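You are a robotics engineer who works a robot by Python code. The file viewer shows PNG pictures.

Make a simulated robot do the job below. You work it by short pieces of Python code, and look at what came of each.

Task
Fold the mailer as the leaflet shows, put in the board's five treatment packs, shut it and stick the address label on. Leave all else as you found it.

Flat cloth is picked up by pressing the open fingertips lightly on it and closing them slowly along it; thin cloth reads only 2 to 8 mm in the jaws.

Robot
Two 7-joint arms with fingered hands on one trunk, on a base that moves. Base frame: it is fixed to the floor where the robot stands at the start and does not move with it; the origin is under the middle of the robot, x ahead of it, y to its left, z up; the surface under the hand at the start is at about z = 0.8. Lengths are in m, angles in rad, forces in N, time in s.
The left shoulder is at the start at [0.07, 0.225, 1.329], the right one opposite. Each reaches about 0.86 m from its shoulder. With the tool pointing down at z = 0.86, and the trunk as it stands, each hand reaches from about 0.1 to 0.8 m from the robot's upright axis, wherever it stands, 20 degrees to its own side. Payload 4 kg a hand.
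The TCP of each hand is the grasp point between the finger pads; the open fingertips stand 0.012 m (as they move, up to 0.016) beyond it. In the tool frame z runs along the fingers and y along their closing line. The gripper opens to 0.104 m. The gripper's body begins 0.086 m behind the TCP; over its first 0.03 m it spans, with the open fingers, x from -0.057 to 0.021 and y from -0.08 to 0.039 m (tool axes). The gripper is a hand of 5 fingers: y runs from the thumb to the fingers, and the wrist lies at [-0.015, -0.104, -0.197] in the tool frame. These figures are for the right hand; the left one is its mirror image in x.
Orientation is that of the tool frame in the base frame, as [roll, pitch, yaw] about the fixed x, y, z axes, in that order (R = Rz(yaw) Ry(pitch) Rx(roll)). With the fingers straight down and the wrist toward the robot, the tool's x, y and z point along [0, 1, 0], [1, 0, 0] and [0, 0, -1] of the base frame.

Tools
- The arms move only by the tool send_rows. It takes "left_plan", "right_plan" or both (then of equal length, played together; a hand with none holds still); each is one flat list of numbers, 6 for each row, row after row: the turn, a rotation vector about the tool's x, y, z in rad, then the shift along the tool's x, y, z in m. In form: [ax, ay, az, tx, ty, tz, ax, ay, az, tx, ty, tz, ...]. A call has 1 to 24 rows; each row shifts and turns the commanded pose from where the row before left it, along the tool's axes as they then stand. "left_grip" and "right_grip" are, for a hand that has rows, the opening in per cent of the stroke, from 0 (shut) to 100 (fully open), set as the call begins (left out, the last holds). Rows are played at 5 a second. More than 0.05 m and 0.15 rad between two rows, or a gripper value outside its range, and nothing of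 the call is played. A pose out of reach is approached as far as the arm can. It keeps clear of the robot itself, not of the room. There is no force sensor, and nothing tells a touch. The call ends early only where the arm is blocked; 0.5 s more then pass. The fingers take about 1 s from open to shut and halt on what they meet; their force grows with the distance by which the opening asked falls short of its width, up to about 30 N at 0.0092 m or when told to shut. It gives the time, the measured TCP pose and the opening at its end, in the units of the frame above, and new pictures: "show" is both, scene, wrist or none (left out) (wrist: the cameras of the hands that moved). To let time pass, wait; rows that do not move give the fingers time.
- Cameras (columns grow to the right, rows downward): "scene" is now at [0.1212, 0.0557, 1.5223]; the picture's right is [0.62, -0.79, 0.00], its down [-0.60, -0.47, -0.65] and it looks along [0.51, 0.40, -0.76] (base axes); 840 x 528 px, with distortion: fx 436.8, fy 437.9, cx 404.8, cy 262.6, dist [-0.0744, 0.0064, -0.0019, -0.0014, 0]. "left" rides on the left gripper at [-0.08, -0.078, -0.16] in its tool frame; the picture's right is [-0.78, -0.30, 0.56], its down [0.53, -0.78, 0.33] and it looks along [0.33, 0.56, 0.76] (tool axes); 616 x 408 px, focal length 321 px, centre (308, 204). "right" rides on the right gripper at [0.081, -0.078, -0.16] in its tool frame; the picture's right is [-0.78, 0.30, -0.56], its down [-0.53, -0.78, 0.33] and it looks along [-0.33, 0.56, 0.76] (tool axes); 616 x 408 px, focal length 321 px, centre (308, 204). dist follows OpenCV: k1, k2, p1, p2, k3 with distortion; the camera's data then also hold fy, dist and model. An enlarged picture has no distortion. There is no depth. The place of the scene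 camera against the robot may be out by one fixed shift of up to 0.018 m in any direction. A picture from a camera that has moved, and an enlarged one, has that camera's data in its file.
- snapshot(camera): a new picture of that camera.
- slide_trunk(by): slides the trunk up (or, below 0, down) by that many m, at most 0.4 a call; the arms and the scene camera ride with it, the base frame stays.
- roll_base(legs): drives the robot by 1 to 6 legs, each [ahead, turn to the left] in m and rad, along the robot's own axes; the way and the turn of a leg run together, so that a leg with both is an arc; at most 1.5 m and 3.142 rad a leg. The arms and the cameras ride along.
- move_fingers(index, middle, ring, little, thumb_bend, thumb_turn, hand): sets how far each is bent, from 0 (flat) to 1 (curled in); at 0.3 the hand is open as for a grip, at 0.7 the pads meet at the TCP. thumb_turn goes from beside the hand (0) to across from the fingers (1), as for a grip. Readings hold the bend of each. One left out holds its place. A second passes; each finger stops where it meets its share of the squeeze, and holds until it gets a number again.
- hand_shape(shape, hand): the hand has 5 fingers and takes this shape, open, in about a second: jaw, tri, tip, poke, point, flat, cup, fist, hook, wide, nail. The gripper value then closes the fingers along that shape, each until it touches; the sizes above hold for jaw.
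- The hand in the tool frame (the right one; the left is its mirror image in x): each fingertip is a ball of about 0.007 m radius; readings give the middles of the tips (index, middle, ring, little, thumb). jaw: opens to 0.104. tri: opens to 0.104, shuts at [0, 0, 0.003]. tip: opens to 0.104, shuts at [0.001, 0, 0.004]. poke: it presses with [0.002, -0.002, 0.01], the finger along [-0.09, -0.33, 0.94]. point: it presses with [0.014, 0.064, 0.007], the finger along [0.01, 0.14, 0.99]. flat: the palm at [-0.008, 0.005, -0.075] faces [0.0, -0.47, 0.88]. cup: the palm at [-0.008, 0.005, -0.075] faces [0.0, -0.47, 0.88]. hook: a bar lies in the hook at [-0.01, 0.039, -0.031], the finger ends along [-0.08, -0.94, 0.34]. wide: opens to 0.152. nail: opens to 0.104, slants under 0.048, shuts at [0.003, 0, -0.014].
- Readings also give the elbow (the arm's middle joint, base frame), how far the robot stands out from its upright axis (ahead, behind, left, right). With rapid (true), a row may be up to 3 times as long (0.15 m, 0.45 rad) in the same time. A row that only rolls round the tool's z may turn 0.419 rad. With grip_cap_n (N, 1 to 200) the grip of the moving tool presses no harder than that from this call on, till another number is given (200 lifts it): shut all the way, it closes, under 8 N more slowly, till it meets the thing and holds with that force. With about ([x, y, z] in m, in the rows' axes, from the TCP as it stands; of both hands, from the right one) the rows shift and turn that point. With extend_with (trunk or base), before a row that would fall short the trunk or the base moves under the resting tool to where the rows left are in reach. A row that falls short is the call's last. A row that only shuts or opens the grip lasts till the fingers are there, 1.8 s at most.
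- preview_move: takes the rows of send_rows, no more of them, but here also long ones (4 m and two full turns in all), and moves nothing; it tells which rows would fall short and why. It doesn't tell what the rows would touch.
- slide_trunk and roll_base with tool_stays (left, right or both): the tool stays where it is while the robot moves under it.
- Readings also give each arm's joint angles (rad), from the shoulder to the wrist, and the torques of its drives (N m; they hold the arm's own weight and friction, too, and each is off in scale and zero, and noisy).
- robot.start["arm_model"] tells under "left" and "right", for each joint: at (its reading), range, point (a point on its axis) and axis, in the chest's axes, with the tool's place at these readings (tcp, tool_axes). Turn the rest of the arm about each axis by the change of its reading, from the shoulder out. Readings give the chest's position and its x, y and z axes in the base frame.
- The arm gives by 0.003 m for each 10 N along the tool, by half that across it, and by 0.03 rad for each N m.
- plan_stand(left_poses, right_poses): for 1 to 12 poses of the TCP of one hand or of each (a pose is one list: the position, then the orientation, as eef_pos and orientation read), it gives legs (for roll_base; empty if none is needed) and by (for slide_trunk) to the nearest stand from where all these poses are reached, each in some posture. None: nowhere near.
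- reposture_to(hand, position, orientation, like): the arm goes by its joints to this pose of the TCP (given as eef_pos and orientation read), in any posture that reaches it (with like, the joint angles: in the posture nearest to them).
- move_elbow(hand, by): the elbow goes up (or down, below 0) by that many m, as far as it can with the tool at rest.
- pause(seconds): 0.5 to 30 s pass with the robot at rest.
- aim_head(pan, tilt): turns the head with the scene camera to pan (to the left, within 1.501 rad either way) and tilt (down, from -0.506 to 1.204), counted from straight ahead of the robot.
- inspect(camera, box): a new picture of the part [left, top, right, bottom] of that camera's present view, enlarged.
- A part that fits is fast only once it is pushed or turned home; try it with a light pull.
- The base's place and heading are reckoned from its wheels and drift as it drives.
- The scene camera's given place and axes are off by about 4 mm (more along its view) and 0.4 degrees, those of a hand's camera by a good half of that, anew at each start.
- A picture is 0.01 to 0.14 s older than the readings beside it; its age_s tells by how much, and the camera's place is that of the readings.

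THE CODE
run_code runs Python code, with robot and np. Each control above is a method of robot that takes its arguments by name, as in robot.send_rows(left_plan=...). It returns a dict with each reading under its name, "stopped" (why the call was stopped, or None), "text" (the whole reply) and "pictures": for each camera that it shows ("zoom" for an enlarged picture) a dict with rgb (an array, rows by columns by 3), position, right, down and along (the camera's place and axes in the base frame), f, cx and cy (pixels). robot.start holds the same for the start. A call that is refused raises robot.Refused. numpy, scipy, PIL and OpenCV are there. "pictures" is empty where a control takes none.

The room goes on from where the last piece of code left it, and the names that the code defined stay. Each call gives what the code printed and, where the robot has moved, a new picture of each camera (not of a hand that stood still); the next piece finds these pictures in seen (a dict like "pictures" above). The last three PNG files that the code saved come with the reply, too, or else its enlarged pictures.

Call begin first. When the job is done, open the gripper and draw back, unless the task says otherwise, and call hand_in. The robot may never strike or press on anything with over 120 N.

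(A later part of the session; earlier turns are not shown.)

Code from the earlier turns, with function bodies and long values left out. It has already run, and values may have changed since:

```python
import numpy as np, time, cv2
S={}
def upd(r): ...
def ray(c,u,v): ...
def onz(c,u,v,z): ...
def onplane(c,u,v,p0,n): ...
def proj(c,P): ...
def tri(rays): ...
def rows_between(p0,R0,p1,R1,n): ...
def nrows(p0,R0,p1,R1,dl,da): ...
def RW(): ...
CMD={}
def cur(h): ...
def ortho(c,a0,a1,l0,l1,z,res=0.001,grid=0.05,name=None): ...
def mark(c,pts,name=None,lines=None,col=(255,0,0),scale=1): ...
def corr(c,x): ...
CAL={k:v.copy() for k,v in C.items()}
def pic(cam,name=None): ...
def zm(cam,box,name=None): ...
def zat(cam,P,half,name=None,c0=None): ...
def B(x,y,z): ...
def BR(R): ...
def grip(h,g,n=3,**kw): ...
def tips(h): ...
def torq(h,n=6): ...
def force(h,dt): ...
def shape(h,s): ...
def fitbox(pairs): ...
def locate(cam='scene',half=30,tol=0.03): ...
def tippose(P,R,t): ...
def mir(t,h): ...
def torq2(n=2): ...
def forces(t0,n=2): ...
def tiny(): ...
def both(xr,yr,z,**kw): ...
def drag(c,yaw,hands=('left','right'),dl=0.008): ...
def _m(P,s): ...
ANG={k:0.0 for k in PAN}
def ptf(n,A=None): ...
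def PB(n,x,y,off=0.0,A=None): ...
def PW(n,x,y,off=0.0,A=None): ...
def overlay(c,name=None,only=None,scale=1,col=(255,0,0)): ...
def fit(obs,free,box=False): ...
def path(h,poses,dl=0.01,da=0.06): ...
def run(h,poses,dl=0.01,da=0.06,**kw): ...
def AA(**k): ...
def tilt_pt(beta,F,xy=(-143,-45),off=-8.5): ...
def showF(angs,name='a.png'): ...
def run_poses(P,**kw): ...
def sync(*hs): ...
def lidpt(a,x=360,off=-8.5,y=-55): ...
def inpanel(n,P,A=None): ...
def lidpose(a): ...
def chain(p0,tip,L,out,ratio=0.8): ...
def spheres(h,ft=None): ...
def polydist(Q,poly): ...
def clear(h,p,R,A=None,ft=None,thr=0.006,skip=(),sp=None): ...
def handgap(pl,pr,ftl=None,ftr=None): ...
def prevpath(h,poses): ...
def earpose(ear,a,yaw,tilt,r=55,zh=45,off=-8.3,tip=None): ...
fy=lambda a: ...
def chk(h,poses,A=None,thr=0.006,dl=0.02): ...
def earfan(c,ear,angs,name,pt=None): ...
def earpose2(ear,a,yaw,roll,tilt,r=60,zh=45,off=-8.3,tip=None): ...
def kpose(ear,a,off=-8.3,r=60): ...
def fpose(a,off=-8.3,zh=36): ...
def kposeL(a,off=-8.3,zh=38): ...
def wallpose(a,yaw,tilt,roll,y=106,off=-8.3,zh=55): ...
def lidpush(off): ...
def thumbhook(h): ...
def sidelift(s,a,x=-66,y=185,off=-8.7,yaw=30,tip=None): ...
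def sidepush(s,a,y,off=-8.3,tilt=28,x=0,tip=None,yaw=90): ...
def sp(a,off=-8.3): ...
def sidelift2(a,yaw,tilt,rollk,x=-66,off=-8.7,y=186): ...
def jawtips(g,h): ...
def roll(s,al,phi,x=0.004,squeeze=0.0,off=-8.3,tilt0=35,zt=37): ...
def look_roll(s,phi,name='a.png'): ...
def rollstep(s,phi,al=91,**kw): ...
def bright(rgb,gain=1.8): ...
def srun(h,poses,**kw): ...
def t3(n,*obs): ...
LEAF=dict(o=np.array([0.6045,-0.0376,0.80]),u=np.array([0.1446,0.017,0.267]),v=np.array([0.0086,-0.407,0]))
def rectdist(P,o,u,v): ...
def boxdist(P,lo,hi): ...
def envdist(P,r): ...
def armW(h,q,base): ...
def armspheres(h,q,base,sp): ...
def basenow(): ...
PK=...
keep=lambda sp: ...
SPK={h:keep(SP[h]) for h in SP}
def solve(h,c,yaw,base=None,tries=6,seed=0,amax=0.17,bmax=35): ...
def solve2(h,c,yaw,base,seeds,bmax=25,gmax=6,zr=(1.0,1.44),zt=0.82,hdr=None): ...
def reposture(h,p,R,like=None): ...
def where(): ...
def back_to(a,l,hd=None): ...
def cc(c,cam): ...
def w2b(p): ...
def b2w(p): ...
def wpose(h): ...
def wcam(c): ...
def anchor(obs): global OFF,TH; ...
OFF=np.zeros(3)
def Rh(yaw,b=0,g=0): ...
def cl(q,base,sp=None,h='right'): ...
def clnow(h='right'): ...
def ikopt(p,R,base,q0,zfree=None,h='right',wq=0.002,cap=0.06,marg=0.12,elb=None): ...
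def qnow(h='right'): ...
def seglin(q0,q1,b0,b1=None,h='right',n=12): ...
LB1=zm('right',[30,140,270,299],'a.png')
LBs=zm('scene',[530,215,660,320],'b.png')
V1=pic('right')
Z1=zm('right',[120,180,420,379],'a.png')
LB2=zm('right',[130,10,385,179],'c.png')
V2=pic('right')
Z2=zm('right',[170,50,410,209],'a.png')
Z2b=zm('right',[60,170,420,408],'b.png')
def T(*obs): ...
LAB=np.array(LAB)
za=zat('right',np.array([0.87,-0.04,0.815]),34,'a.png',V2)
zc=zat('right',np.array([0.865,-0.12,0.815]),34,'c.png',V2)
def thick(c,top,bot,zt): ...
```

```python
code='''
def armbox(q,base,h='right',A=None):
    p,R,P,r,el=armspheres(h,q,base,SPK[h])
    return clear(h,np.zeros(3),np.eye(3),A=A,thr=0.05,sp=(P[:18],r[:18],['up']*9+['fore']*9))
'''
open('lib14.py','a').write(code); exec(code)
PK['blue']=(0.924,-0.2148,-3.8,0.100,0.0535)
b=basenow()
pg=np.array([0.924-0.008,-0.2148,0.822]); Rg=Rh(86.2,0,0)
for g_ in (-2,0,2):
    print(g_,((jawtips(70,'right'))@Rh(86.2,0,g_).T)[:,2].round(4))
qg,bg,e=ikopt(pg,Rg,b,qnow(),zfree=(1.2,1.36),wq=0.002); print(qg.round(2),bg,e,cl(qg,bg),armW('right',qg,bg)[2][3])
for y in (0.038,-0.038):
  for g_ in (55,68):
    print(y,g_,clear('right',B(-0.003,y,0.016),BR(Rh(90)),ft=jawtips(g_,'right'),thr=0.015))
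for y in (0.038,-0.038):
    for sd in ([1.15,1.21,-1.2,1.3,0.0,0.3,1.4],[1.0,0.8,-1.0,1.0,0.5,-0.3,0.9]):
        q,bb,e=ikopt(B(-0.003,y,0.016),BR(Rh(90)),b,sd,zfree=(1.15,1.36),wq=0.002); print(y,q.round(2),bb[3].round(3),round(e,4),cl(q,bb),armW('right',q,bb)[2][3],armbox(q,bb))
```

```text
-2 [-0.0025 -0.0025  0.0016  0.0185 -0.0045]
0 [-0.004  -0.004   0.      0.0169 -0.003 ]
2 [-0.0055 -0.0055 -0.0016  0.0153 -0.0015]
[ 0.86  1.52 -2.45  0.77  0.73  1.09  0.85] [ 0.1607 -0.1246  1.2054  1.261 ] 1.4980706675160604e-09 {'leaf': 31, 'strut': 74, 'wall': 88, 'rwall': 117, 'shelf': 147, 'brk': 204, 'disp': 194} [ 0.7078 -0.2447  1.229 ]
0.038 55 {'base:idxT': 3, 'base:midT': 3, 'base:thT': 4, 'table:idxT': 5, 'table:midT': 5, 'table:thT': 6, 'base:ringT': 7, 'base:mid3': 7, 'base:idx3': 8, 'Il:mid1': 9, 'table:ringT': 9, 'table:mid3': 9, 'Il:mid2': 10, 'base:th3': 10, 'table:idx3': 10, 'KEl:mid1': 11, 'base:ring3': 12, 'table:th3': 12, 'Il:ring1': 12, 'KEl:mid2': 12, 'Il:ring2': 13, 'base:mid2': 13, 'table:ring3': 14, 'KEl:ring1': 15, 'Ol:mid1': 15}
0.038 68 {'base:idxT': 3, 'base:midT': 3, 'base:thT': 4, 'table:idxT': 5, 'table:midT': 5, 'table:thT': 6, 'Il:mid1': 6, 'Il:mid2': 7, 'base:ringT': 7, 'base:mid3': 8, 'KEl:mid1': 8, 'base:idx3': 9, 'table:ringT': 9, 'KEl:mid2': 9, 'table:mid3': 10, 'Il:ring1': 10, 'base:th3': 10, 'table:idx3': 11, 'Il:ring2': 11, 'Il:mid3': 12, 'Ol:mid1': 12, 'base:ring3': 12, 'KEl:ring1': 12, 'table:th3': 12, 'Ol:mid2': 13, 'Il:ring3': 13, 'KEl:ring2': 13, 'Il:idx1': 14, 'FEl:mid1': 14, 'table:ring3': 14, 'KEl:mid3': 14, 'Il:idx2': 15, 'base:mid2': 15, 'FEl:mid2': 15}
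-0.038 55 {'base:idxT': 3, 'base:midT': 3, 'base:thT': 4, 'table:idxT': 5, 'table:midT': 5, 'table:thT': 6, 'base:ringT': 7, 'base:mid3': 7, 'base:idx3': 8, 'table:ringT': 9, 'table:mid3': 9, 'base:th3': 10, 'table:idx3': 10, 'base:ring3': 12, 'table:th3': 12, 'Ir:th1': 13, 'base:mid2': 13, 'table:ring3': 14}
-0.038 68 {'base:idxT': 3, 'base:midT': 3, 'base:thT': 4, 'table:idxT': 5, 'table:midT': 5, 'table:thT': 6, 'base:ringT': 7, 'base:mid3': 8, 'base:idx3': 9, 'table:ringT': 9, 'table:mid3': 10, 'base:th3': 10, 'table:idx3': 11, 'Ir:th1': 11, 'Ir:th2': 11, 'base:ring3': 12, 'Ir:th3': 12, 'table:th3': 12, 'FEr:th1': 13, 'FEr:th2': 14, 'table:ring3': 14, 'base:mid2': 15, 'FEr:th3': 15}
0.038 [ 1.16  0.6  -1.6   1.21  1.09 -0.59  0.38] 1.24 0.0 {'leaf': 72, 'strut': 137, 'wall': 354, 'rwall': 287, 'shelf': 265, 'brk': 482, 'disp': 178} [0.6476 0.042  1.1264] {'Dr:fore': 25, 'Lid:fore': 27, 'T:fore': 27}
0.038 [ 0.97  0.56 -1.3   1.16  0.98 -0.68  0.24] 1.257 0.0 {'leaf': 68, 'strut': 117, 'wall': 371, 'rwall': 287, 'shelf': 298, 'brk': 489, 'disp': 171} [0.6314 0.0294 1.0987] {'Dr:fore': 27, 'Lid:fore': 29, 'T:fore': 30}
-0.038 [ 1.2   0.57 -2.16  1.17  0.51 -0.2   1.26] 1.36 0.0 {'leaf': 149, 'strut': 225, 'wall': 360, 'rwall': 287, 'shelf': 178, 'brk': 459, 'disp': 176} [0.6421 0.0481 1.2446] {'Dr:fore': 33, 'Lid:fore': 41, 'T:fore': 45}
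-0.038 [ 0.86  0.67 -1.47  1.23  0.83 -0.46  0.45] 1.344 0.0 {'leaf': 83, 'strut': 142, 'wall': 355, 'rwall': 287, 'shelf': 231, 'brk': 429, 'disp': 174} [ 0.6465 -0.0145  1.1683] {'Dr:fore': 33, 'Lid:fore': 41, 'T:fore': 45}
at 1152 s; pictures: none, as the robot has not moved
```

```python
c=pic('scene'); print(proj(c,[LEAF['o']+LEAF['u'],LEAF['o']]))
grip('right',72,3)
b=basenow(); dz=b[3]-1.265
Rg=Rh(86.2,0,-0.7); p=pg+[0,0,dz]
q1,b1,e=ikopt(p,Rg,b,qg,wq=0.002,cap=0.13); print(q1.round(2),qg.round(2),e,seglin(qnow(),qg,b))
r=reposture('right',p,Rg,[float(x) for x in qg]); CMD.clear(); print(clnow())
b=basenow(); b2=b.copy(); b2[3]-=wpose('right')[0][2]-0.822; print(cl(qnow(),b2))
V3=pic('right'); tp=tips('right'); tp[:,2]=0.815; mark(V3,tp,'a.png',scale=1.5); print(tips('right'))
```

```text
[[683.0094 262.0371]
 [572.6012 403.1622]]
[ 0.45  1.51 -2.01  0.74  0.71  1.09  0.86] [ 0.86  1.52 -2.45  0.77  0.73  1.09  0.85] 2.7026159088450186e-12 {'leaf': 46, 'strut': 119, 'wall': 88, 'rwall': 92, 'shelf': 66, 'brk': 116, 'disp': 196, 'box': 999, 'zmin': np.float64(0.916)}
right [ 0.9163 -0.2143  0.9123] [0.911, 1.494, -2.552, 0.761, 0.808, 1.107, 0.827] [ 0.7076 -0.2408  1.3213]
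({'leaf': 45, 'strut': 115, 'wall': 83, 'rwall': 117, 'shelf': 79, 'brk': 142, 'disp': 187}, array([ 0.708, -0.241,  1.321]), array([ 0.91,  1.49, -2.55,  0.76,  0.81,  1.11,  0.83]), np.float64(1.353))
{'leaf': 30, 'strut': 73, 'wall': 88, 'rwall': 117, 'shelf': 147, 'brk': 205, 'disp': 193}
[[ 0.9142 -0.1686  0.9089]
 [ 0.9306 -0.1704  0.9093]
 [ 0.9474 -0.1713  0.9112]
 [ 0.9616 -0.1742  0.9258]
 [ 0.9136 -0.2589  0.9087]]
at 1155 s; pictures: scene, right, a.png
```

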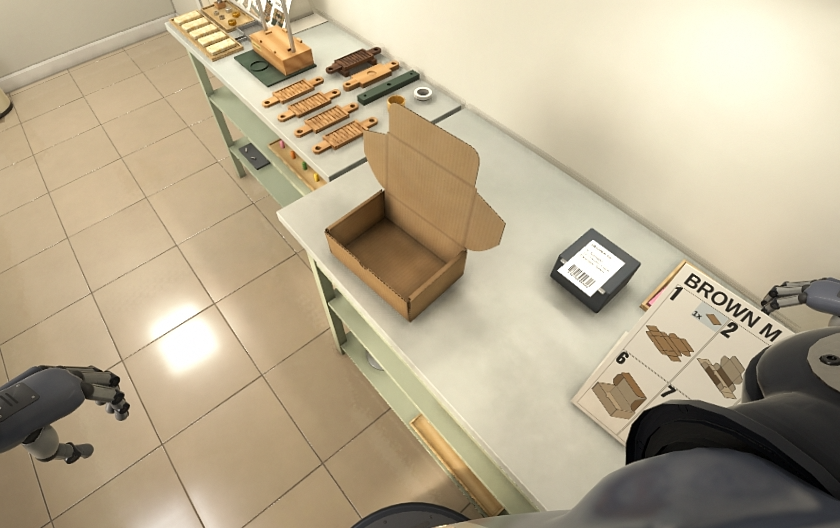

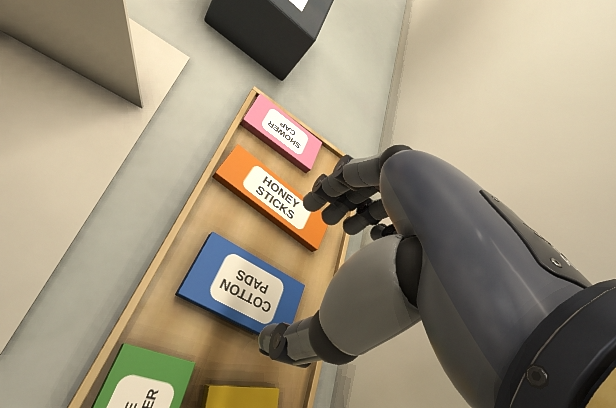

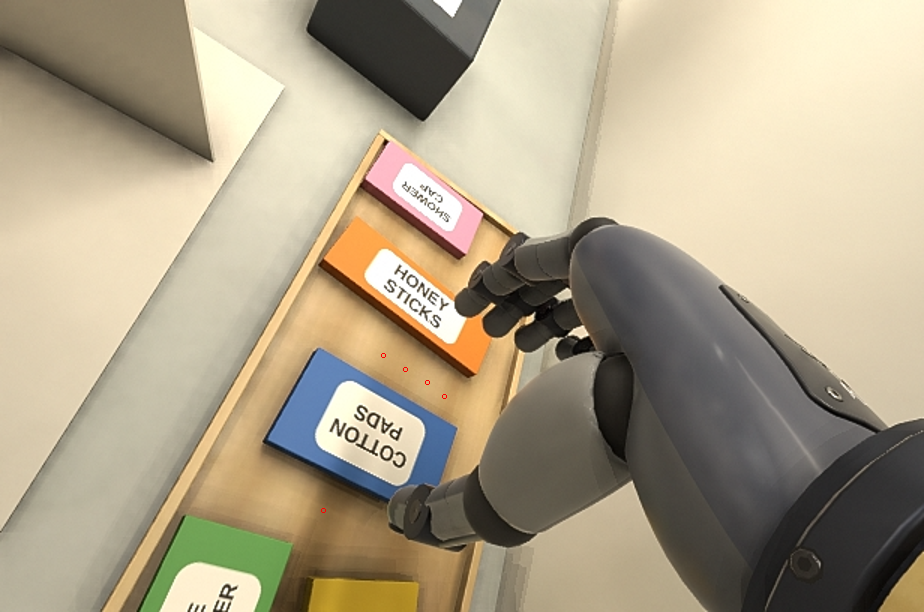

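```python
def tz(z,h='right'):
    r=upd(robot.slide_trunk(by=float(z-wpose(h)[0][2]))); CMD.clear(); return wpose(h)[0]
print(tz(0.84),clnow()); t0=torq2()
for z in (0.826,0.822,0.820,0.818,0.8165,0.815):
    p_=tz(z); f=forces(t0)['right']; print(z,p_,round(basenow()[3],4),f,tips('right')[:,2].round(4))
    if f[2]>2.5: break
print(clnow())
```

```text
[ 0.9171 -0.2157  0.8405] ({'leaf': 43, 'strut': 81, 'wall': 83, 'rwall': 115, 'shelf': 132, 'brk': 193, 'disp': 180}, array([ 0.709, -0.241,  1.245]), array([ 0.88,  1.48, -2.54,  0.75,  0.83,  1.12,  0.83]), np.float64(1.283))
0.826 [ 0.9164 -0.2168  0.8263] 1.267 [-0.2  0.3 -0.2] [0.8225 0.8229 0.8247 0.8393 0.8223]
0.822 [ 0.9163 -0.2163  0.8222] 1.264 [-0.5  0.4 -0.5] [0.8187 0.8191 0.8209 0.8355 0.8185]
0.82 [ 0.9161 -0.2156  0.8194] 1.264 [-0.2  0.  -0.3] [0.816  0.8164 0.8182 0.8328 0.8158]
0.818 [ 0.9172 -0.2157  0.8194] 1.2628 [-0.   0.4 -0.5] [0.8159 0.8163 0.8181 0.8327 0.8157]
0.8165 [ 0.9149 -0.2142  0.8176] 1.2585 [-1.2 -0.2  3.8] [0.8143 0.8136 0.8165 0.8311 0.8144]
({'leaf': 26, 'strut': 71, 'wall': 84, 'rwall': 116, 'shelf': 152, 'brk': 210, 'disp': 180}, array([ 0.71 , -0.235,  1.22 ]), array([ 0.92,  1.48, -2.58,  0.75,  0.83,  1.12,  0.83]), np.float64(1.258))
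at 1166 s; pictures: scene, right, left
```

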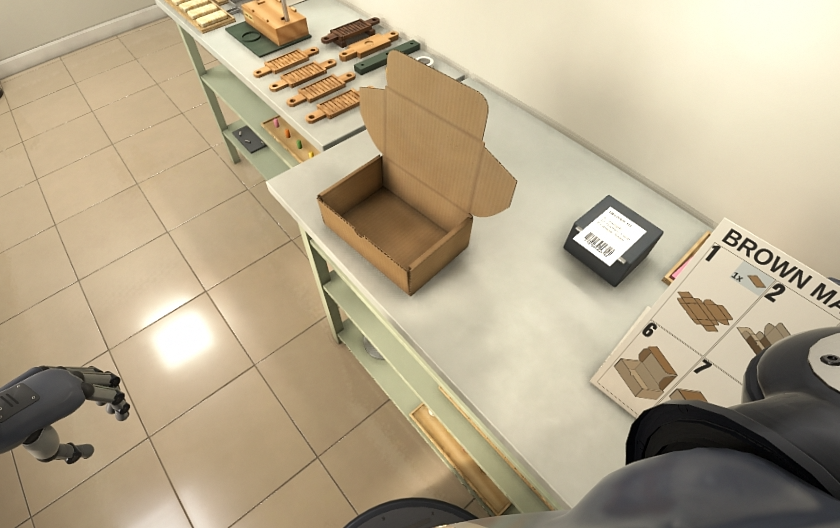

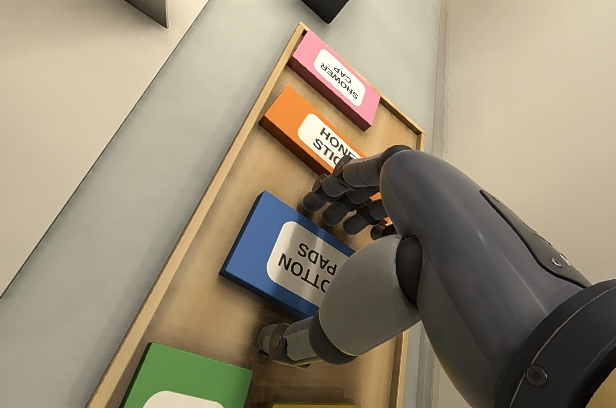

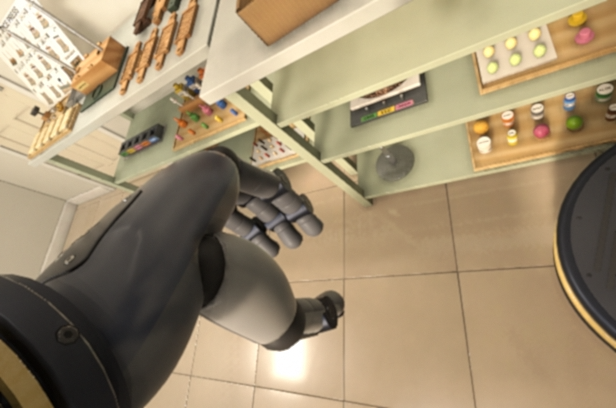

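```python
print(tz(0.8195),forces(t0)['right'])
grip('right',35,8,grip_cap_n=12); print(S['right_gripper_width'],wpose('right')[0],tips('right').round(4),clnow())
zg=wpose('right')[0].copy()
print(tz(0.85),S['right_gripper_width'],clnow())
```

```text
[ 0.9152 -0.2139  0.8175] [-0.1  0.1  0.5]
0.0478 [ 0.9152 -0.2141  0.818 ] [[ 0.9115 -0.1843  0.8148]
 [ 0.9285 -0.1841  0.8136]
 [ 0.9453 -0.1854  0.8181]
 [ 0.9587 -0.1898  0.8303]
 [ 0.9133 -0.2487  0.8152]] ({'leaf': 27, 'strut': 71, 'wall': 84, 'rwall': 116, 'shelf': 151, 'brk': 209, 'disp': 187}, array([ 0.71 , -0.24 ,  1.225]), array([ 0.93,  1.49, -2.58,  0.76,  0.81,  1.11,  0.83]), np.float64(1.258))
[ 0.9164 -0.2148  0.8495] 0.0477 ({'leaf': 50, 'strut': 84, 'wall': 83, 'rwall': 115, 'shelf': 125, 'brk': 186, 'disp': 188}, array([ 0.71 , -0.241,  1.256]), array([ 0.84,  1.5 , -2.48,  0.75,  0.8 ,  1.11,  0.83]), np.float64(1.291))
at 1171 s; pictures: scene, right, left
```

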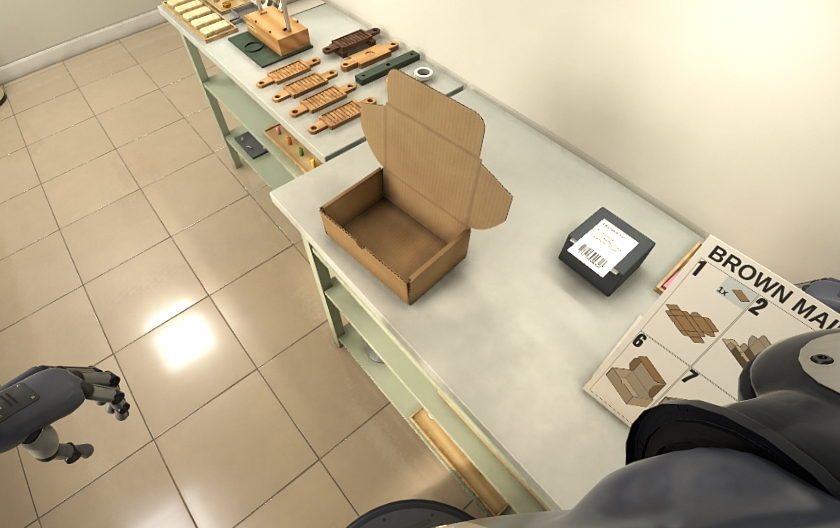

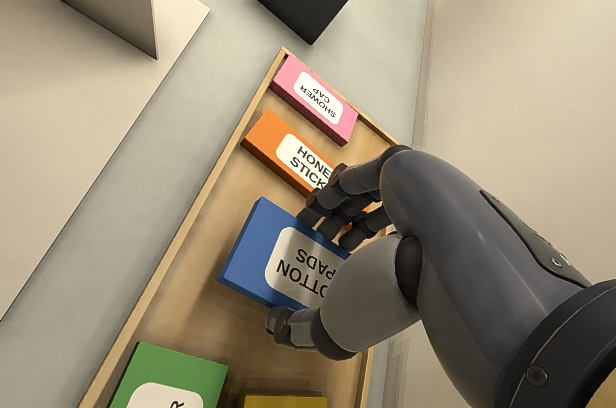

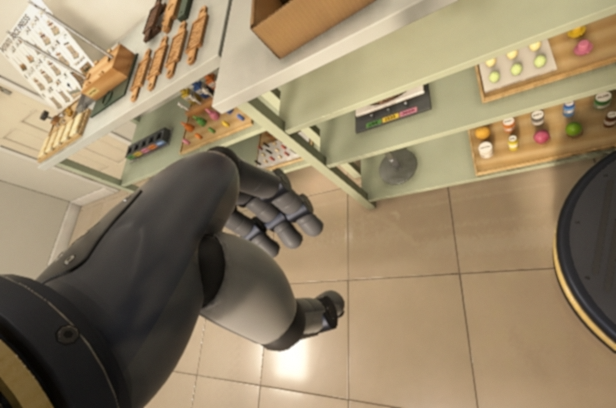

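```python
code='''
def trunk_to(z):
    upd(robot.slide_trunk(by=float(z-basenow()[3]))); CMD.clear()
def rp(p,R,seed=None,wq=0.02,cap=0.06,minc=20,dry=False):
    b=basenow(); p=np.array(p,float)
    q1,b1,e=ikopt(p,R,b,qnow() if seed is None else seed,wq=wq,cap=cap); s=seglin(qnow(),q1,b)
    ok=e<1e-3 and min(v for k,v in s.items() if k!='zmin')>=minc
    if dry or not ok: print('plan',q1.round(2),round(e,4),s,'ok',ok)
    if dry: return q1
    if not ok: raise RuntimeError('unsafe')
    reposture('right',p,R,[float(x) for x in q1]); CMD.clear(); print('   ',clnow()[0])
def rows(pts,R=None,step=0.07,minc=25,dl=0.025,da=0.1):
    for t in pts:
        p1,R1=(np.array(t,float),R) if R is not None else t
        p0,R0=cur('right'); n=nrows(p0,R0,p1,R1,step,0.35)
        for pp,RR in rows_between(p0,R0,p1,R1,n):
            run('right',[(pp,RR)],dl=dl,da=da,verbose=False)
            c,el,q,z=clnow(); ab=armbox(q,basenow()); m=min(list(c.values())+list(ab.values()))
            if m<minc: print(pp,c,el,q,z,ab); raise RuntimeError('clearance')
        print(wpose('right')[0],c,el,q,z,ab,S['right_gripper_width'])
'''
open('lib14.py','a').write(code); exec(code)
trunk_to(1.355); print(clnow(),wpose('right')[0])
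rp((0.89,-0.12,0.99),Rh(86),seed=[0.967,1.831,-1.84,1.283,-0.143,0.719,1.391])
rows([(0.86,0.10,1.0),(0.58,0.12,1.0)],Rh(88))
```

```text
({'leaf': 45, 'strut': 116, 'wall': 83, 'rwall': 115, 'shelf': 79, 'brk': 140, 'disp': 197}, array([ 0.709, -0.238,  1.317]), array([ 0.87,  1.49, -2.52,  0.75,  0.82,  1.11,  0.83]), np.float64(1.356)) [ 0.9172 -0.2153  0.9129]
right [ 0.889  -0.1207  0.9922] [1.037, 1.852, -1.866, 1.295, -0.206, 0.723, 1.431] [ 0.6753 -0.3144  1.3842]
    {'leaf': 76, 'strut': 148, 'wall': 110, 'rwall': 111, 'shelf': 57, 'brk': 133, 'disp': 147}
[0.8609 0.0995 0.9965] {'leaf': 82, 'strut': 185, 'wall': 140, 'rwall': 196, 'shelf': 65, 'brk': 212, 'disp': 99} [ 0.713 -0.229  1.335] [ 0.88  1.53 -1.35  1.38 -0.96  0.6   2.27] 1.35 {} 0.0472
[0.5812 0.1209 0.997 ] {'leaf': 144, 'strut': 192, 'wall': 309, 'rwall': 289, 'shelf': 69, 'brk': 338, 'disp': 170} [ 0.694 -0.064  1.477] [-0.87  2.28 -0.14  2.3  -0.39 -0.56  2.32] 1.353 {} 0.0474
at 1186 s; pictures: scene, right, left
```

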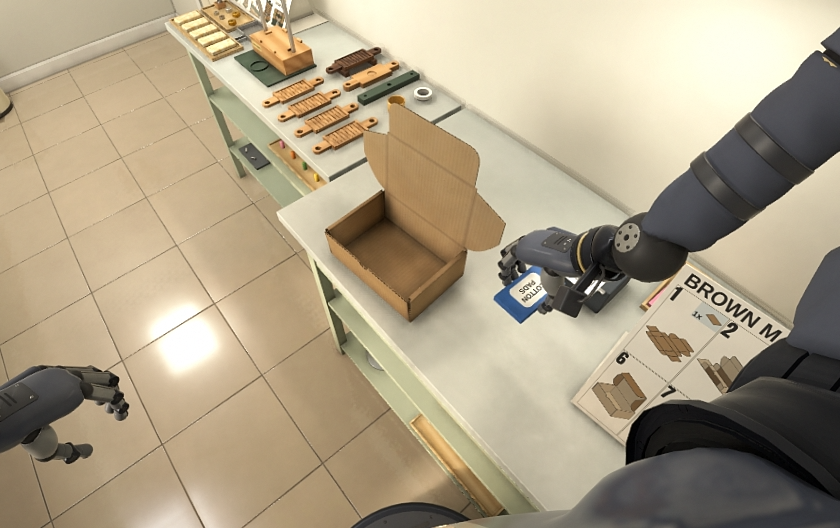

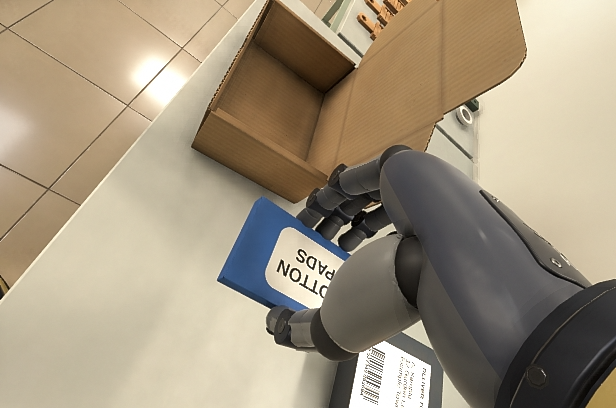

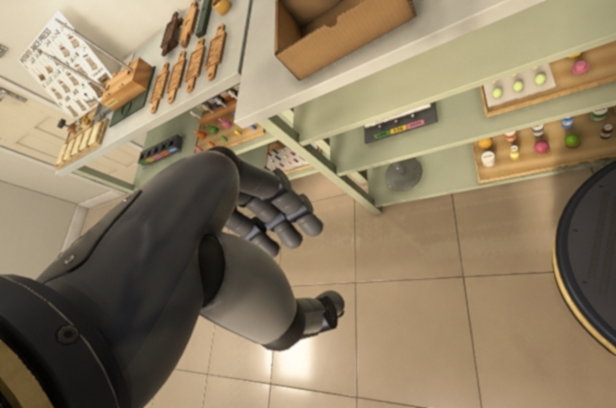

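```python
def intool(c,uv,zt=0.002):
    p,R=wpose('right'); P=onplane(c,*uv,p+R@[0,0,zt],R[:,2]); return R.T@(P-p)
c=pic('right'); print(intool(c,(263,197)),intool(c,(222,277)))
overlay(c,'a.png',only=['F','K','Lid','T','Dr','Or','Ol'],scale=1.5)
cs=zm('scene',[290,90,560,330]); overlay(cs,'b.png',only=['F','K','Lid','T','Dr','Or','Ol']);
print(ANG)
```

```text
[0.0424 0.0214 0.002 ] [ 0.0433 -0.032   0.002 ]
{'base': 0.0, 'F': np.float64(86.38929355650836), 'K': np.float64(85.93631326846032), 'Lid': np.float64(-0.01761347182254225), 'T': np.float64(0.9393817968124437), 'FEl': 90, 'KEl': 90, 'Ol': 90, 'Gl': 90, 'Il': 90, 'Dl': 0.0, 'FEr': 90, 'KEr': 90, 'Or': 90, 'Gr': 90.0, 'Ir': 90.0, 'Dr': 0.0}
at 1186 s; pictures: a.png, b.png
```

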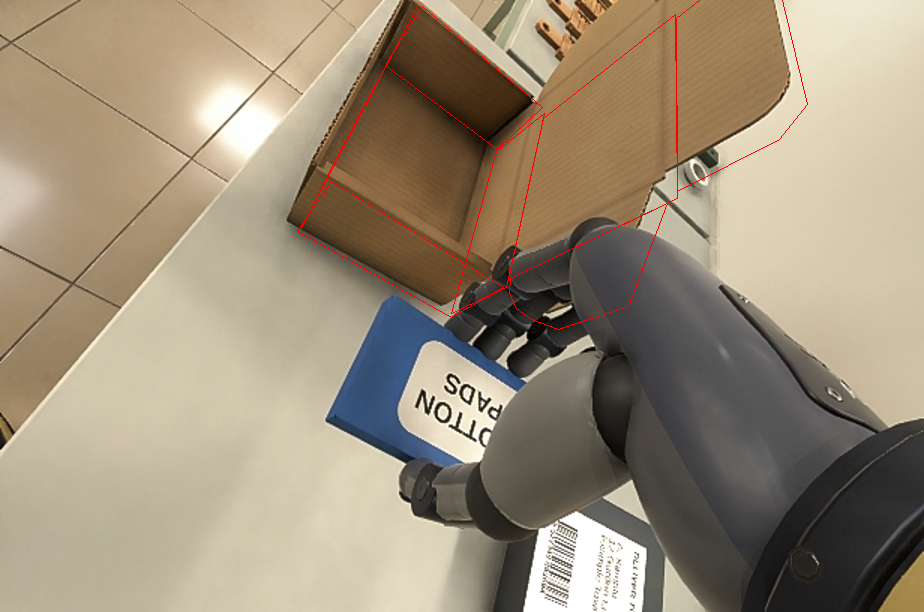

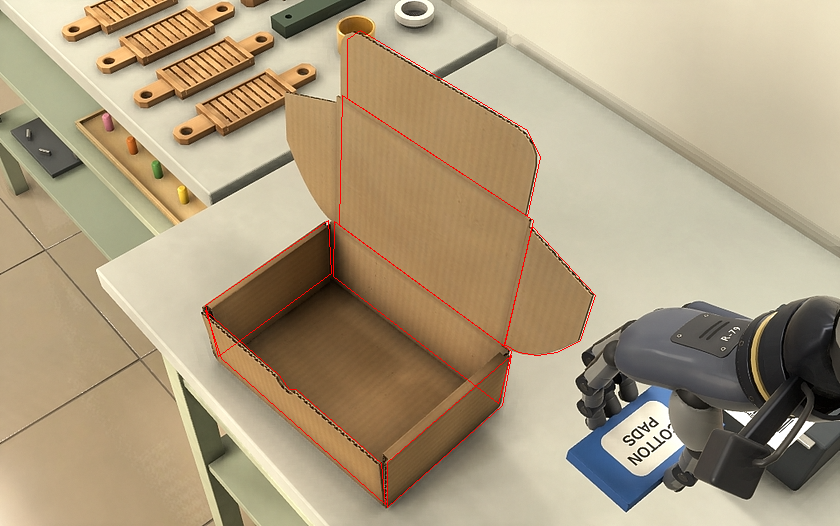

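```python
print(CAL)
import dis
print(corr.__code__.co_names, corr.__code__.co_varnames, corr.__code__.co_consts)
mark(cs,tips('right'),'a.png',scale=1)
z_=zat('scene',wpose('right')[0],40); mark(z_,tips('right'),'b.png')
mark(c,tips('right'),'c.png',scale=1.5)
for nm,P,uv in [('FR bottom',B(-0.0765-0.002,-0.1185-0.002,0),(192,146)),('KR bottom',B(0.0765+0.002,-0.1185-0.002,0),(297,203))]:
    print(nm,P,onz(c,*uv,0.8))
```

```text
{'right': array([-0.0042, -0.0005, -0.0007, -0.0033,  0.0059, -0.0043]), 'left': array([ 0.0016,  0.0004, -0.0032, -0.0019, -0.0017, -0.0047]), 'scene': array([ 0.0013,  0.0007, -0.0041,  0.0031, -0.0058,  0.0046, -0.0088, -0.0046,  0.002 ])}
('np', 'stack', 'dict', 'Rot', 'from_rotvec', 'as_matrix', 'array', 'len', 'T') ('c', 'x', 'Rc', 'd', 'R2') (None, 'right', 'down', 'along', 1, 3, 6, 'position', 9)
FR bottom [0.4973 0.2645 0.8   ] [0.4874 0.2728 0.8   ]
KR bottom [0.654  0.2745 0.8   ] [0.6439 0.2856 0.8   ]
at 1186 s; pictures: a.png, b.png, c.png
```

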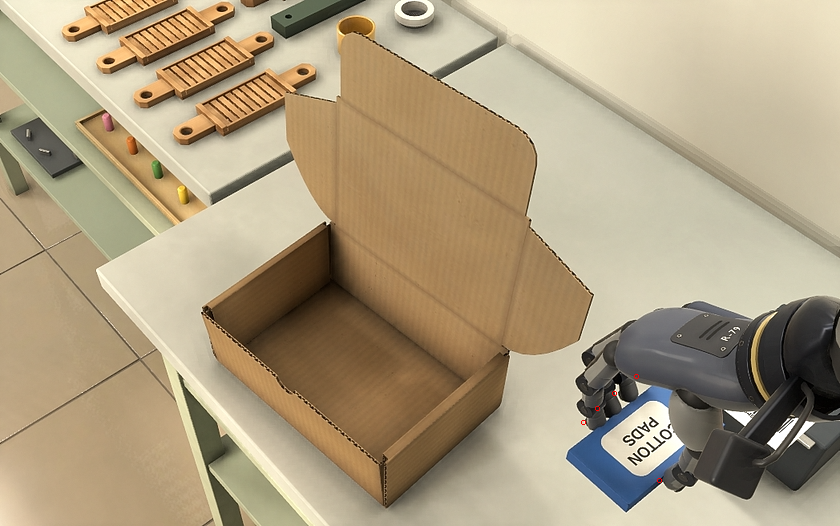

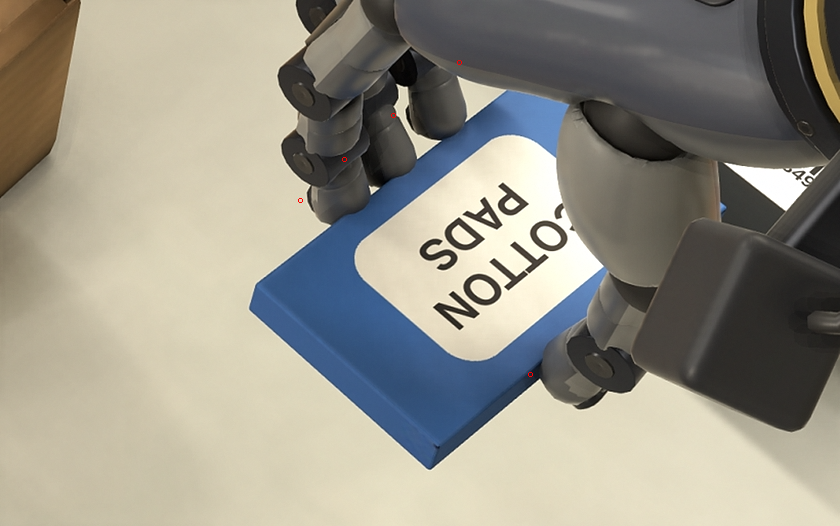

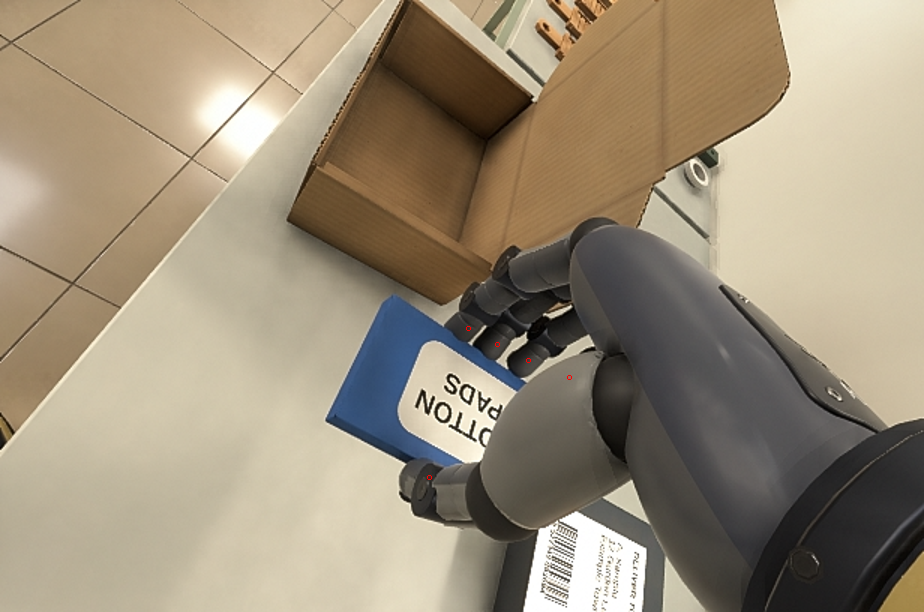

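```python
dis.dis(corr)
tp=tips('right')
for P,uv in [(tp[0],(338,195)),(tp[1],(387,155)),(tp[2],(437,110)),(tp[4],(570,375))]:
    p_,d_=ray(z_,*uv); e=(p_+d_*((P-p_)@d_))-P; print(e.round(4), (onz(z_,*uv,P[2])-P).round(4))
```

```text
15           RESUME                   0

 16           LOAD_GLOBAL              0 (np)
              LOAD_ATTR                3 (stack + NULL|self)
              LOAD_FAST                0 (c)
              LOAD_CONST               1 ('right')
              BINARY_SUBSCR
              LOAD_FAST                0 (c)
              LOAD_CONST               2 ('down')
              BINARY_SUBSCR
              LOAD_FAST                0 (c)
              LOAD_CONST               3 ('along')
              BINARY_SUBSCR
              BUILD_LIST               3
              LOAD_CONST               4 (1)
              CALL                     2
              STORE_FAST               2 (Rc)

 17           LOAD_GLOBAL              5 (dict + NULL)
              LOAD_FAST                0 (c)
              CALL                     1
              STORE_FAST_LOAD_FAST    50 (d, Rc)
              LOAD_GLOBAL              6 (Rot)
              LOAD_ATTR                9 (from_rotvec + NULL|self)
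              LOAD_FAST                1 (x)
              LOAD_CONST               5 (3)
              LOAD_CONST               6 (6)
              BINARY_SLICE
              CALL                     1
              LOAD_ATTR               11 (as_matrix + NULL|self)
              CALL                     0
              BINARY_OP                4 (@)
              STORE_FAST               4 (R2)

 18           LOAD_GLOBAL              0 (np)
              LOAD_ATTR               13 (array + NULL|self)
              LOAD_FAST                0 (c)
              LOAD_CONST               7 ('position')
              BINARY_SUBSCR
              CALL                     1
              LOAD_FAST_LOAD_FAST     33 (Rc, x)
              LOAD_CONST               0 (None)
              LOAD_CONST               5 (3)
              BINARY_SLICE
              BINARY_OP                4 (@)
              BINARY_OP                0 (+)
              LOAD_FAST                3 (d)
              LOAD_CONST               7 ('position')
              STORE_SUBSCR

 19           LOAD_GLOBAL             15 (len + NULL)
              LOAD_FAST                1 (x)
              CALL                     1
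              LOAD_CONST               6 (6)
              COMPARE_OP             148 (bool(>))
              POP_JUMP_IF_FALSE       14 (to L1)
              LOAD_FAST                3 (d)
              LOAD_CONST               7 ('position')
              BINARY_SUBSCR
              LOAD_FAST                1 (x)
              LOAD_CONST               6 (6)
              LOAD_CONST               8 (9)
              BINARY_SLICE
              BINARY_OP                0 (+)
              LOAD_FAST                3 (d)
              LOAD_CONST               7 ('position')
              STORE_SUBSCR

 20   L1:     LOAD_FAST                4 (R2)
              LOAD_ATTR               16 (T)
              UNPACK_SEQUENCE          3
              LOAD_FAST                3 (d)
              LOAD_CONST               1 ('right')
              STORE_SUBSCR
              LOAD_FAST                3 (d)
              LOAD_CONST               2 ('down')
              STORE_SUBSCR
              LOAD_FAST                3 (d)
              LOAD_CONST               3 ('along')
              STORE_SUBSCR

 21           LOAD_FAST                3 (d)
              RETURN_VALUE
[ 0.0062 -0.0055  0.0022] [ 0.0076 -0.0048  0.    ]
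[ 0.0067 -0.0066  0.0024] [ 0.0084 -0.0058  0.    ]
[ 0.0068 -0.0066  0.0027] [ 0.0087 -0.0058  0.    ]
[ 0.0051 -0.0063  0.0021] [ 0.0065 -0.0059  0.    ]
at 1186 s; pictures: none, as the robot has not moved
```

```python
CAL0={k:v.copy() for k,v in CAL.items()}
CAL['scene'][6:9]+=[-0.008,0.0056,0]
dW=np.array([-0.009,0.007,0]); OFF=OFF+RW()@dW; CMD.clear()
print(wpose('right')[0],basenow())
# pack centre in tool: x=0.043-0.050, y=-0.005
tc=np.array([-0.007,-0.005,0]); Rp=BR(Rh(91,0,-0.7))
pt=tippose(B(0.004,0.036,0.12),Rp,tc)[0]
print(pt,chk('right',[(np.array([0.555,0.12,0.96]),Rp),(pt+[-0.01,0,0.02],Rp),(pt,Rp)]))
rows([(0.555,0.14,0.96),pt+[-0.01,0,0.02],pt],Rp,minc=15)
c=pic('right'); overlay(c,'a.png',only=['F','K','Lid','T','Dr','Or','Ol','base'],scale=1.5)
```

```text
[0.5902 0.1139 0.997 ] [ 0.1695 -0.1301  1.2054  1.3535]
clear right {} | right hand would fall short: row 2, 3 (row 2: joint 1, 2 at its end (1 is at the shoulder); short by 0.244 m and 0.0 rad; another posture of the arm reaches the last pose; with extend_with the robot looks for a place from which the rows are in reach)
[0.5623 0.4303 0.9201] 99
[0.5541 0.139  0.9597] {'leaf': 150, 'strut': 193, 'wall': 297, 'rwall': 280, 'shelf': 57, 'brk': 354, 'disp': 173} [ 0.705 -0.03   1.432] [-1.14  2.33  0.09  2.22 -0.39 -0.61  2.26] 1.357 {} 0.0474
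Traceback (most recent call last):
  File "code137", line 10, in <module>
    rows([(0.555,0.14,0.96),pt+[-0.01,0,0.02],pt],Rp,minc=15)
    ~~~~^^^^^^^^^^^^^^^^^^^^^^^^^^^^^^^^^^^^^^^^^^^^^^^^^^^^^
  File "code42", line 8, in run_poses
    raise RuntimeError('move ended short')
RuntimeError: move ended short
at 1189 s; pictures: scene, right
```

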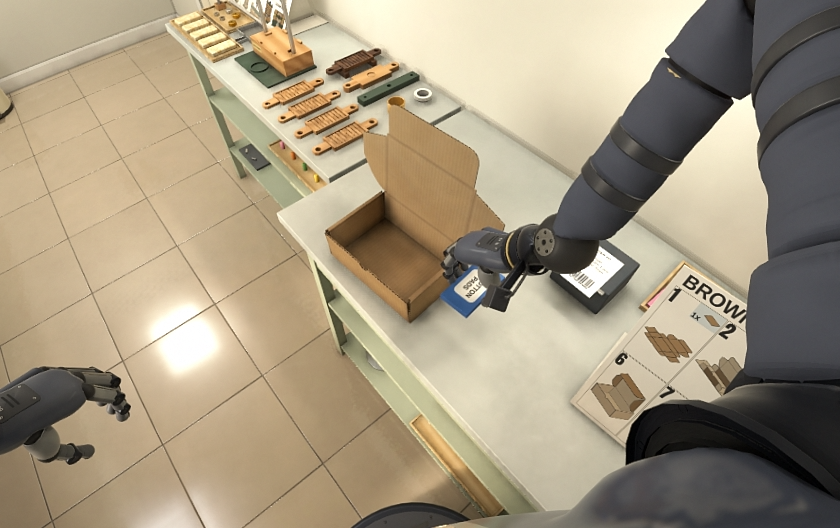

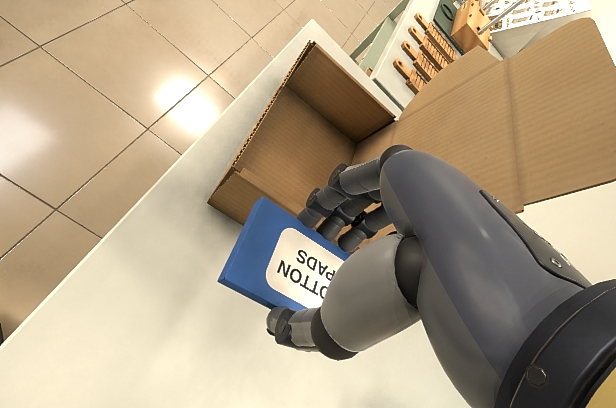

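```python
CMD.clear(); print(wpose('right')[0],clnow())
def excursion(q0,q1,b):
    P=[];tl=[]
    for t in np.linspace(0,1,15):
        p,R,_=armW('right',q0+(q1-q0)*t,b); P.append(p); tl.append(np.degrees(np.arccos(-R[2,2])))
    P=np.array(P); return P.min(0).round(2),P.max(0).round(2),round(max(tl))
b=basenow()
for p in [(0.56,0.14,1.02),(0.75,0.10,1.02),(0.86,0.08,1.02)]:
  for sd in ([1.2,1.2,-2.0,1.9,0.3,-0.6,1.4],[0.88,1.53,-1.35,1.38,-0.96,0.6,2.27],[0.3,1.5,-1.2,2.1,0.3,-0.6,1.6]):
    q1,_,e=ikopt(np.array(p),Rh(88),b,sd,wq=0.02,cap=0.05); print(p,q1.round(2),round(e,4),armW('right',q1,b)[2][3].round(2),seglin(qnow(),q1,b),excursion(qnow(),q1,b))
```

```text
[0.5549 0.1902 0.9587] ({'leaf': 168, 'strut': 221, 'wall': 333, 'rwall': 281, 'shelf': 93, 'brk': 426, 'disp': 180}, array([0.667, 0.033, 1.447]), array([-1.17,  2.55,  0.11,  2.1 , -0.42, -0.59,  2.52]), np.float64(1.358))
code138:6: RuntimeWarning: invalid value encountered in arccos
  p,R,_=armW('right',q0+(q1-q0)*t,b); P.append(p); tl.append(np.degrees(np.arccos(-R[2,2])))
(0.56, 0.14, 1.02) [ 1.38  1.43 -1.95  2.36  0.54 -0.76  1.03] 0.0 [ 0.73 -0.2   1.34] {'leaf': 12, 'strut': 86, 'wall': 202, 'rwall': 144, 'shelf': 50, 'brk': 196, 'disp': 123, 'box': -1, 'zmin': np.float64(0.959)} (array([0.56, 0.03, 0.96]), array([0.8 , 0.19, 1.08]), 22)
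(0.56, 0.14, 1.02) [-0.89  2.42 -0.04  2.36 -0.24 -0.62  2.34] 0.0 [ 0.68 -0.03  1.5 ] {'leaf': 168, 'strut': 221, 'wall': 318, 'rwall': 281, 'shelf': 78, 'brk': 370, 'disp': 188, 'box': 999, 'zmin': np.float64(0.959)} (array([0.56, 0.14, 0.96]), array([0.56, 0.19, 1.02]), 1)
(0.56, 0.14, 1.02) [ 0.59  1.42 -1.11  2.36  0.6  -0.83  0.89] 0.0 [ 0.72 -0.22  1.31] {'leaf': 50, 'strut': 118, 'wall': 246, 'rwall': 173, 'shelf': 46, 'brk': 197, 'disp': 134, 'box': 3, 'zmin': np.float64(0.959)} (array([0.56, 0.08, 0.96]), array([0.76, 0.19, 1.06]), 20)
(0.75, 0.1, 1.02) [ 1.39  1.67 -1.87  1.89  1.54 -0.48 -0.16] 0.0 [ 0.71 -0.28  1.35] {'leaf': 44, 'strut': 96, 'wall': 109, 'rwall': 116, 'shelf': 39, 'brk': 196, 'disp': 114, 'box': -1, 'zmin': np.float64(0.959)} (array([ 0.56, -0.04,  0.96]), array([0.9 , 0.19, 1.12]), 33)
(0.75, 0.1, 1.02) [-0.2   1.82 -0.5   1.89 -1.32  0.19  2.88] 0.0 [ 0.72 -0.23  1.43] {'leaf': 66, 'strut': 141, 'wall': 251, 'rwall': 196, 'shelf': 39, 'brk': 207, 'disp': 124, 'box': 0, 'zmin': np.float64(0.959)} (array([0.56, 0.1 , 0.96]), array([0.75, 0.19, 1.04]), 4)
(0.75, 0.1, 1.02) [ 0.56  1.68 -1.11  1.89  1.6  -0.39 -0.16] 0.0 [ 0.71 -0.27  1.38] {'leaf': 46, 'strut': 115, 'wall': 161, 'rwall': 157, 'shelf': 42, 'brk': 197, 'disp': 121, 'box': -3, 'zmin': np.float64(0.959)} (array([0.56, 0.02, 0.96]), array([0.84, 0.19, 1.07]), 27)
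(0.86, 0.08, 1.02) [ 1.49  1.61 -1.94  1.47  2.13 -0.6  -0.83] 0.0 [ 0.72 -0.26  1.35] {'leaf': 90, 'strut': 147, 'wall': 39, 'rwall': 119, 'shelf': 3, 'brk': 182, 'disp': 102, 'box': 27, 'zmin': np.float64(0.959)} (array([ 0.56, -0.11,  0.96]), array([0.96, 0.19, 1.15]), 40)
(0.86, 0.08, 1.02) [ 0.96  1.61 -1.44  1.47 -0.97  0.58  2.29] 0.0 [ 0.72 -0.26  1.36] {'leaf': 98, 'strut': 179, 'wall': 107, 'rwall': 145, 'shelf': 4, 'brk': 190, 'disp': 124, 'box': -5, 'zmin': np.float64(0.959)} (array([0.56, 0.04, 0.96]), array([0.9 , 0.2 , 1.11]), 17)
(0.86, 0.08, 1.02) [ 0.5   1.61 -0.99  1.47 -0.93  0.56  2.27] 0.0 [ 0.72 -0.25  1.36] {'leaf': 98, 'strut': 182, 'wall': 125, 'rwall': 166, 'shelf': 6, 'brk': 194, 'disp': 124, 'box': -3, 'zmin': np.float64(0.959)} (array([0.56, 0.07, 0.96]), array([0.88, 0.2 , 1.09]), 14)
at 1189 s; pictures: none, as the robot has not moved
```

```python
def excursion(q0,q1,b):
    P=[];tl=[]
    for t in np.linspace(0,1,15):
        p,R,_=armW('right',q0+(q1-q0)*t,b); P.append(p); tl.append(np.degrees(np.arccos(np.clip(-R[2,2],-1,1))))
    P=np.array(P); return P.min(0).round(2),P.max(0).round(2),round(max(tl))
b=basenow(); b[3]=1.355
qA=np.array([0.967,1.831,-1.84,1.283,-0.143,0.719,1.391])
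ROUTE=[]; q=qA
for p,sd in [((0.90,-0.125,0.99),qA),((0.84,0.05,0.99),[1.25,1.5,-2.0,1.5,-0.3,0.4,1.6]),((0.66,0.09,0.98),[1.3,1.25,-2.0,2.0,0.1,-0.3,1.4]),((0.55,0.20,0.96),[1.2,0.95,-1.9,2.05,0.4,-0.7,1.1]),((0.553,0.39,0.94),[1.2,0.65,-1.8,1.55,0.7,-0.6,0.9])]:
    q1,_,e=ikopt(np.array(p),Rh(88),b,sd,wq=0.02,cap=0.04); s=seglin(q,q1,b)
    print(p,q1.round(2),round(e,4),armW('right',q1,b)[2][3].round(2),s,excursion(q,q1,b),armbox(q1,b)); q=q1; ROUTE.append((np.array(p),Rh(88),q1))
rows([(0.56,0.09,1.0),(0.82,0.06,1.0)],Rh(88))
```

```text
(0.9, -0.125, 0.99) [ 0.97  1.83 -1.83  1.27 -0.16  0.74  1.37] 0.0 [ 0.69 -0.31  1.39] {'leaf': 81, 'strut': 157, 'wall': 101, 'rwall': 112, 'shelf': 43, 'brk': 121, 'disp': 143, 'box': 999, 'zmin': np.float64(0.989)} (array([ 0.9 , -0.13,  0.99]), array([ 0.9 , -0.12,  0.99]), 0) {}
(0.84, 0.05, 0.99) [ 1.21  1.66 -1.79  1.55 -0.91  0.48  2.21] 0.0 [ 0.71 -0.28  1.35] {'leaf': 62, 'strut': 120, 'wall': 101, 'rwall': 113, 'shelf': 43, 'brk': 121, 'disp': 78, 'box': 999, 'zmin': np.float64(0.975)} (array([ 0.84, -0.12,  0.97]), array([0.9 , 0.05, 0.99]), 4) {}
(0.66, 0.09, 0.98) [ 1.22  1.64 -1.89  2.13  0.78 -0.4   0.6 ] 0.0 [ 0.71 -0.27  1.35] {'leaf': 38, 'strut': 132, 'wall': 161, 'rwall': 152, 'shelf': 57, 'brk': 192, 'disp': 94, 'box': 48, 'zmin': np.float64(0.98)} (array([0.66, 0.05, 0.98]), array([0.84, 0.14, 1.02]), 19) {}
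(0.55, 0.2, 0.96) [ 1.22  1.16 -1.88  2.12  0.43 -0.74  1.17] 0.0 [ 0.73 -0.12  1.3 ] {'leaf': 61, 'strut': 132, 'wall': 269, 'rwall': 158, 'shelf': 57, 'brk': 196, 'disp': 113, 'box': 15, 'zmin': np.float64(0.96)} (array([0.55, 0.09, 0.96]), array([0.66, 0.2 , 0.98]), 2) {}
(0.553, 0.39, 0.94) [ 1.26  0.67 -1.79  1.44  0.85 -0.63  0.86] 0.0 [0.67 0.03 1.27] {'leaf': 132, 'strut': 202, 'wall': 271, 'rwall': 281, 'shelf': 77, 'brk': 266, 'disp': 192, 'box': 41, 'zmin': np.float64(0.937)} (array([0.55, 0.2 , 0.94]), array([0.56, 0.39, 0.96]), 2) {}
[0.558  0.0893 1.001 ] {'leaf': 146, 'strut': 188, 'wall': 292, 'rwall': 280, 'shelf': 52, 'brk': 314, 'disp': 187} [ 0.707 -0.08   1.47 ] [-0.9   2.24 -0.14  2.42 -0.35 -0.69  2.22] 1.356 {} 0.0476
[0.8201 0.0601 1.0002] {'leaf': 55, 'strut': 132, 'wall': 181, 'rwall': 172, 'shelf': 38, 'brk': 200, 'disp': 105} [ 0.714 -0.252  1.398] [ 0.09  1.73 -0.79  1.64 -0.69  0.34  2.12] 1.358 {} 0.0476
at 1196 s; pictures: scene, right
```

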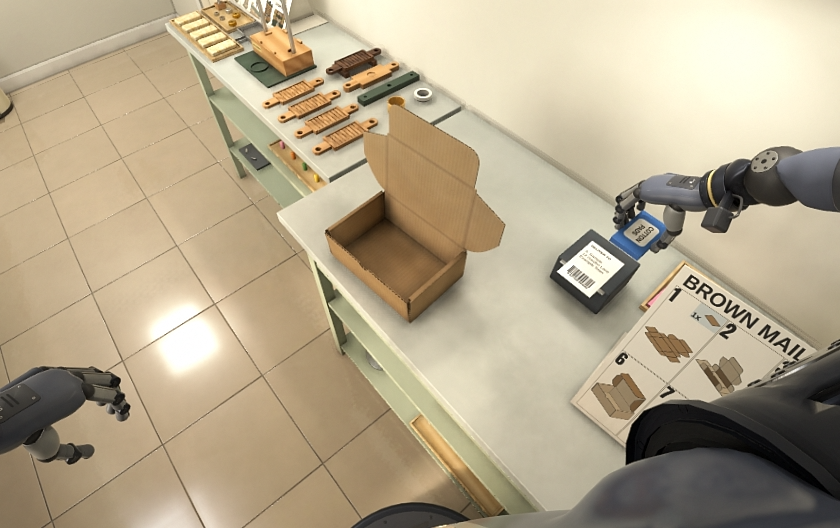

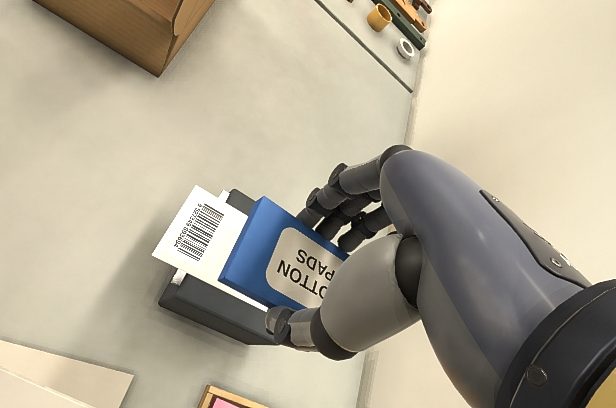

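```python
ROUTE=[((0.90,-0.125,0.99),[0.97,1.83,-1.83,1.27,-0.16,0.74,1.37]),((0.84,0.05,1.0),[1.21,1.66,-1.79,1.55,-0.91,0.48,2.21]),((0.65,0.08,0.99),[1.22,1.64,-1.89,2.13,0.78,-0.4,0.6]),((0.535,0.19,0.96),[1.22,1.16,-1.88,2.12,0.43,-0.74,1.17]),((0.548,0.39,0.94),[1.26,0.67,-1.79,1.44,0.85,-0.63,0.86])]
for p,sd in ROUTE[1:]: rp(p,Rh(88),seed=sd,cap=0.04)
print(S['right_gripper_width'])
c=pic('right'); overlay(c,'a.png',only=['F','K','Lid','T','Dr','Or','Ol','base'],scale=1.5); print(intool(c,(263,197)))
print(chk('right',[(pt,Rp),(pt-[0,0,0.103],Rp)]))
```

```text
right [0.8407 0.0511 1.    ] [0.916, 1.686, -1.48, 1.576, -0.894, 0.494, 2.225] [ 0.7085 -0.2773  1.3565]
    {'leaf': 71, 'strut': 141, 'wall': 160, 'rwall': 151, 'shelf': 54, 'brk': 193, 'disp': 104}
Traceback (most recent call last):
  File "code140", line 3, in <module>
    for p,sd in ROUTE[1:]: rp(p,Rh(88),seed=sd,cap=0.04)
                           ~~^^^^^^^^^^^^^^^^^^^^^^^^^^^
  File "code104", line 7, in reposture
    r=upd(robot.reposture_to(hand=h,position=[float(x) for x in pb],orientation=[float(x) for x in e],**kw)); CMD[h]=(np.array(p,float),R)
          ~~~~~~~~~~~~~~~~~~^^^^^^^^^^^^^^^^^^^^^^^^^^^^^^^^^^^^^^^^^^^^^^^^^^^^^^^^^^^^^^^^^^^^^^^^^^^^^^^
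Refused: it found no way there; nothing moved
at 1199 s; pictures: scene, right
```

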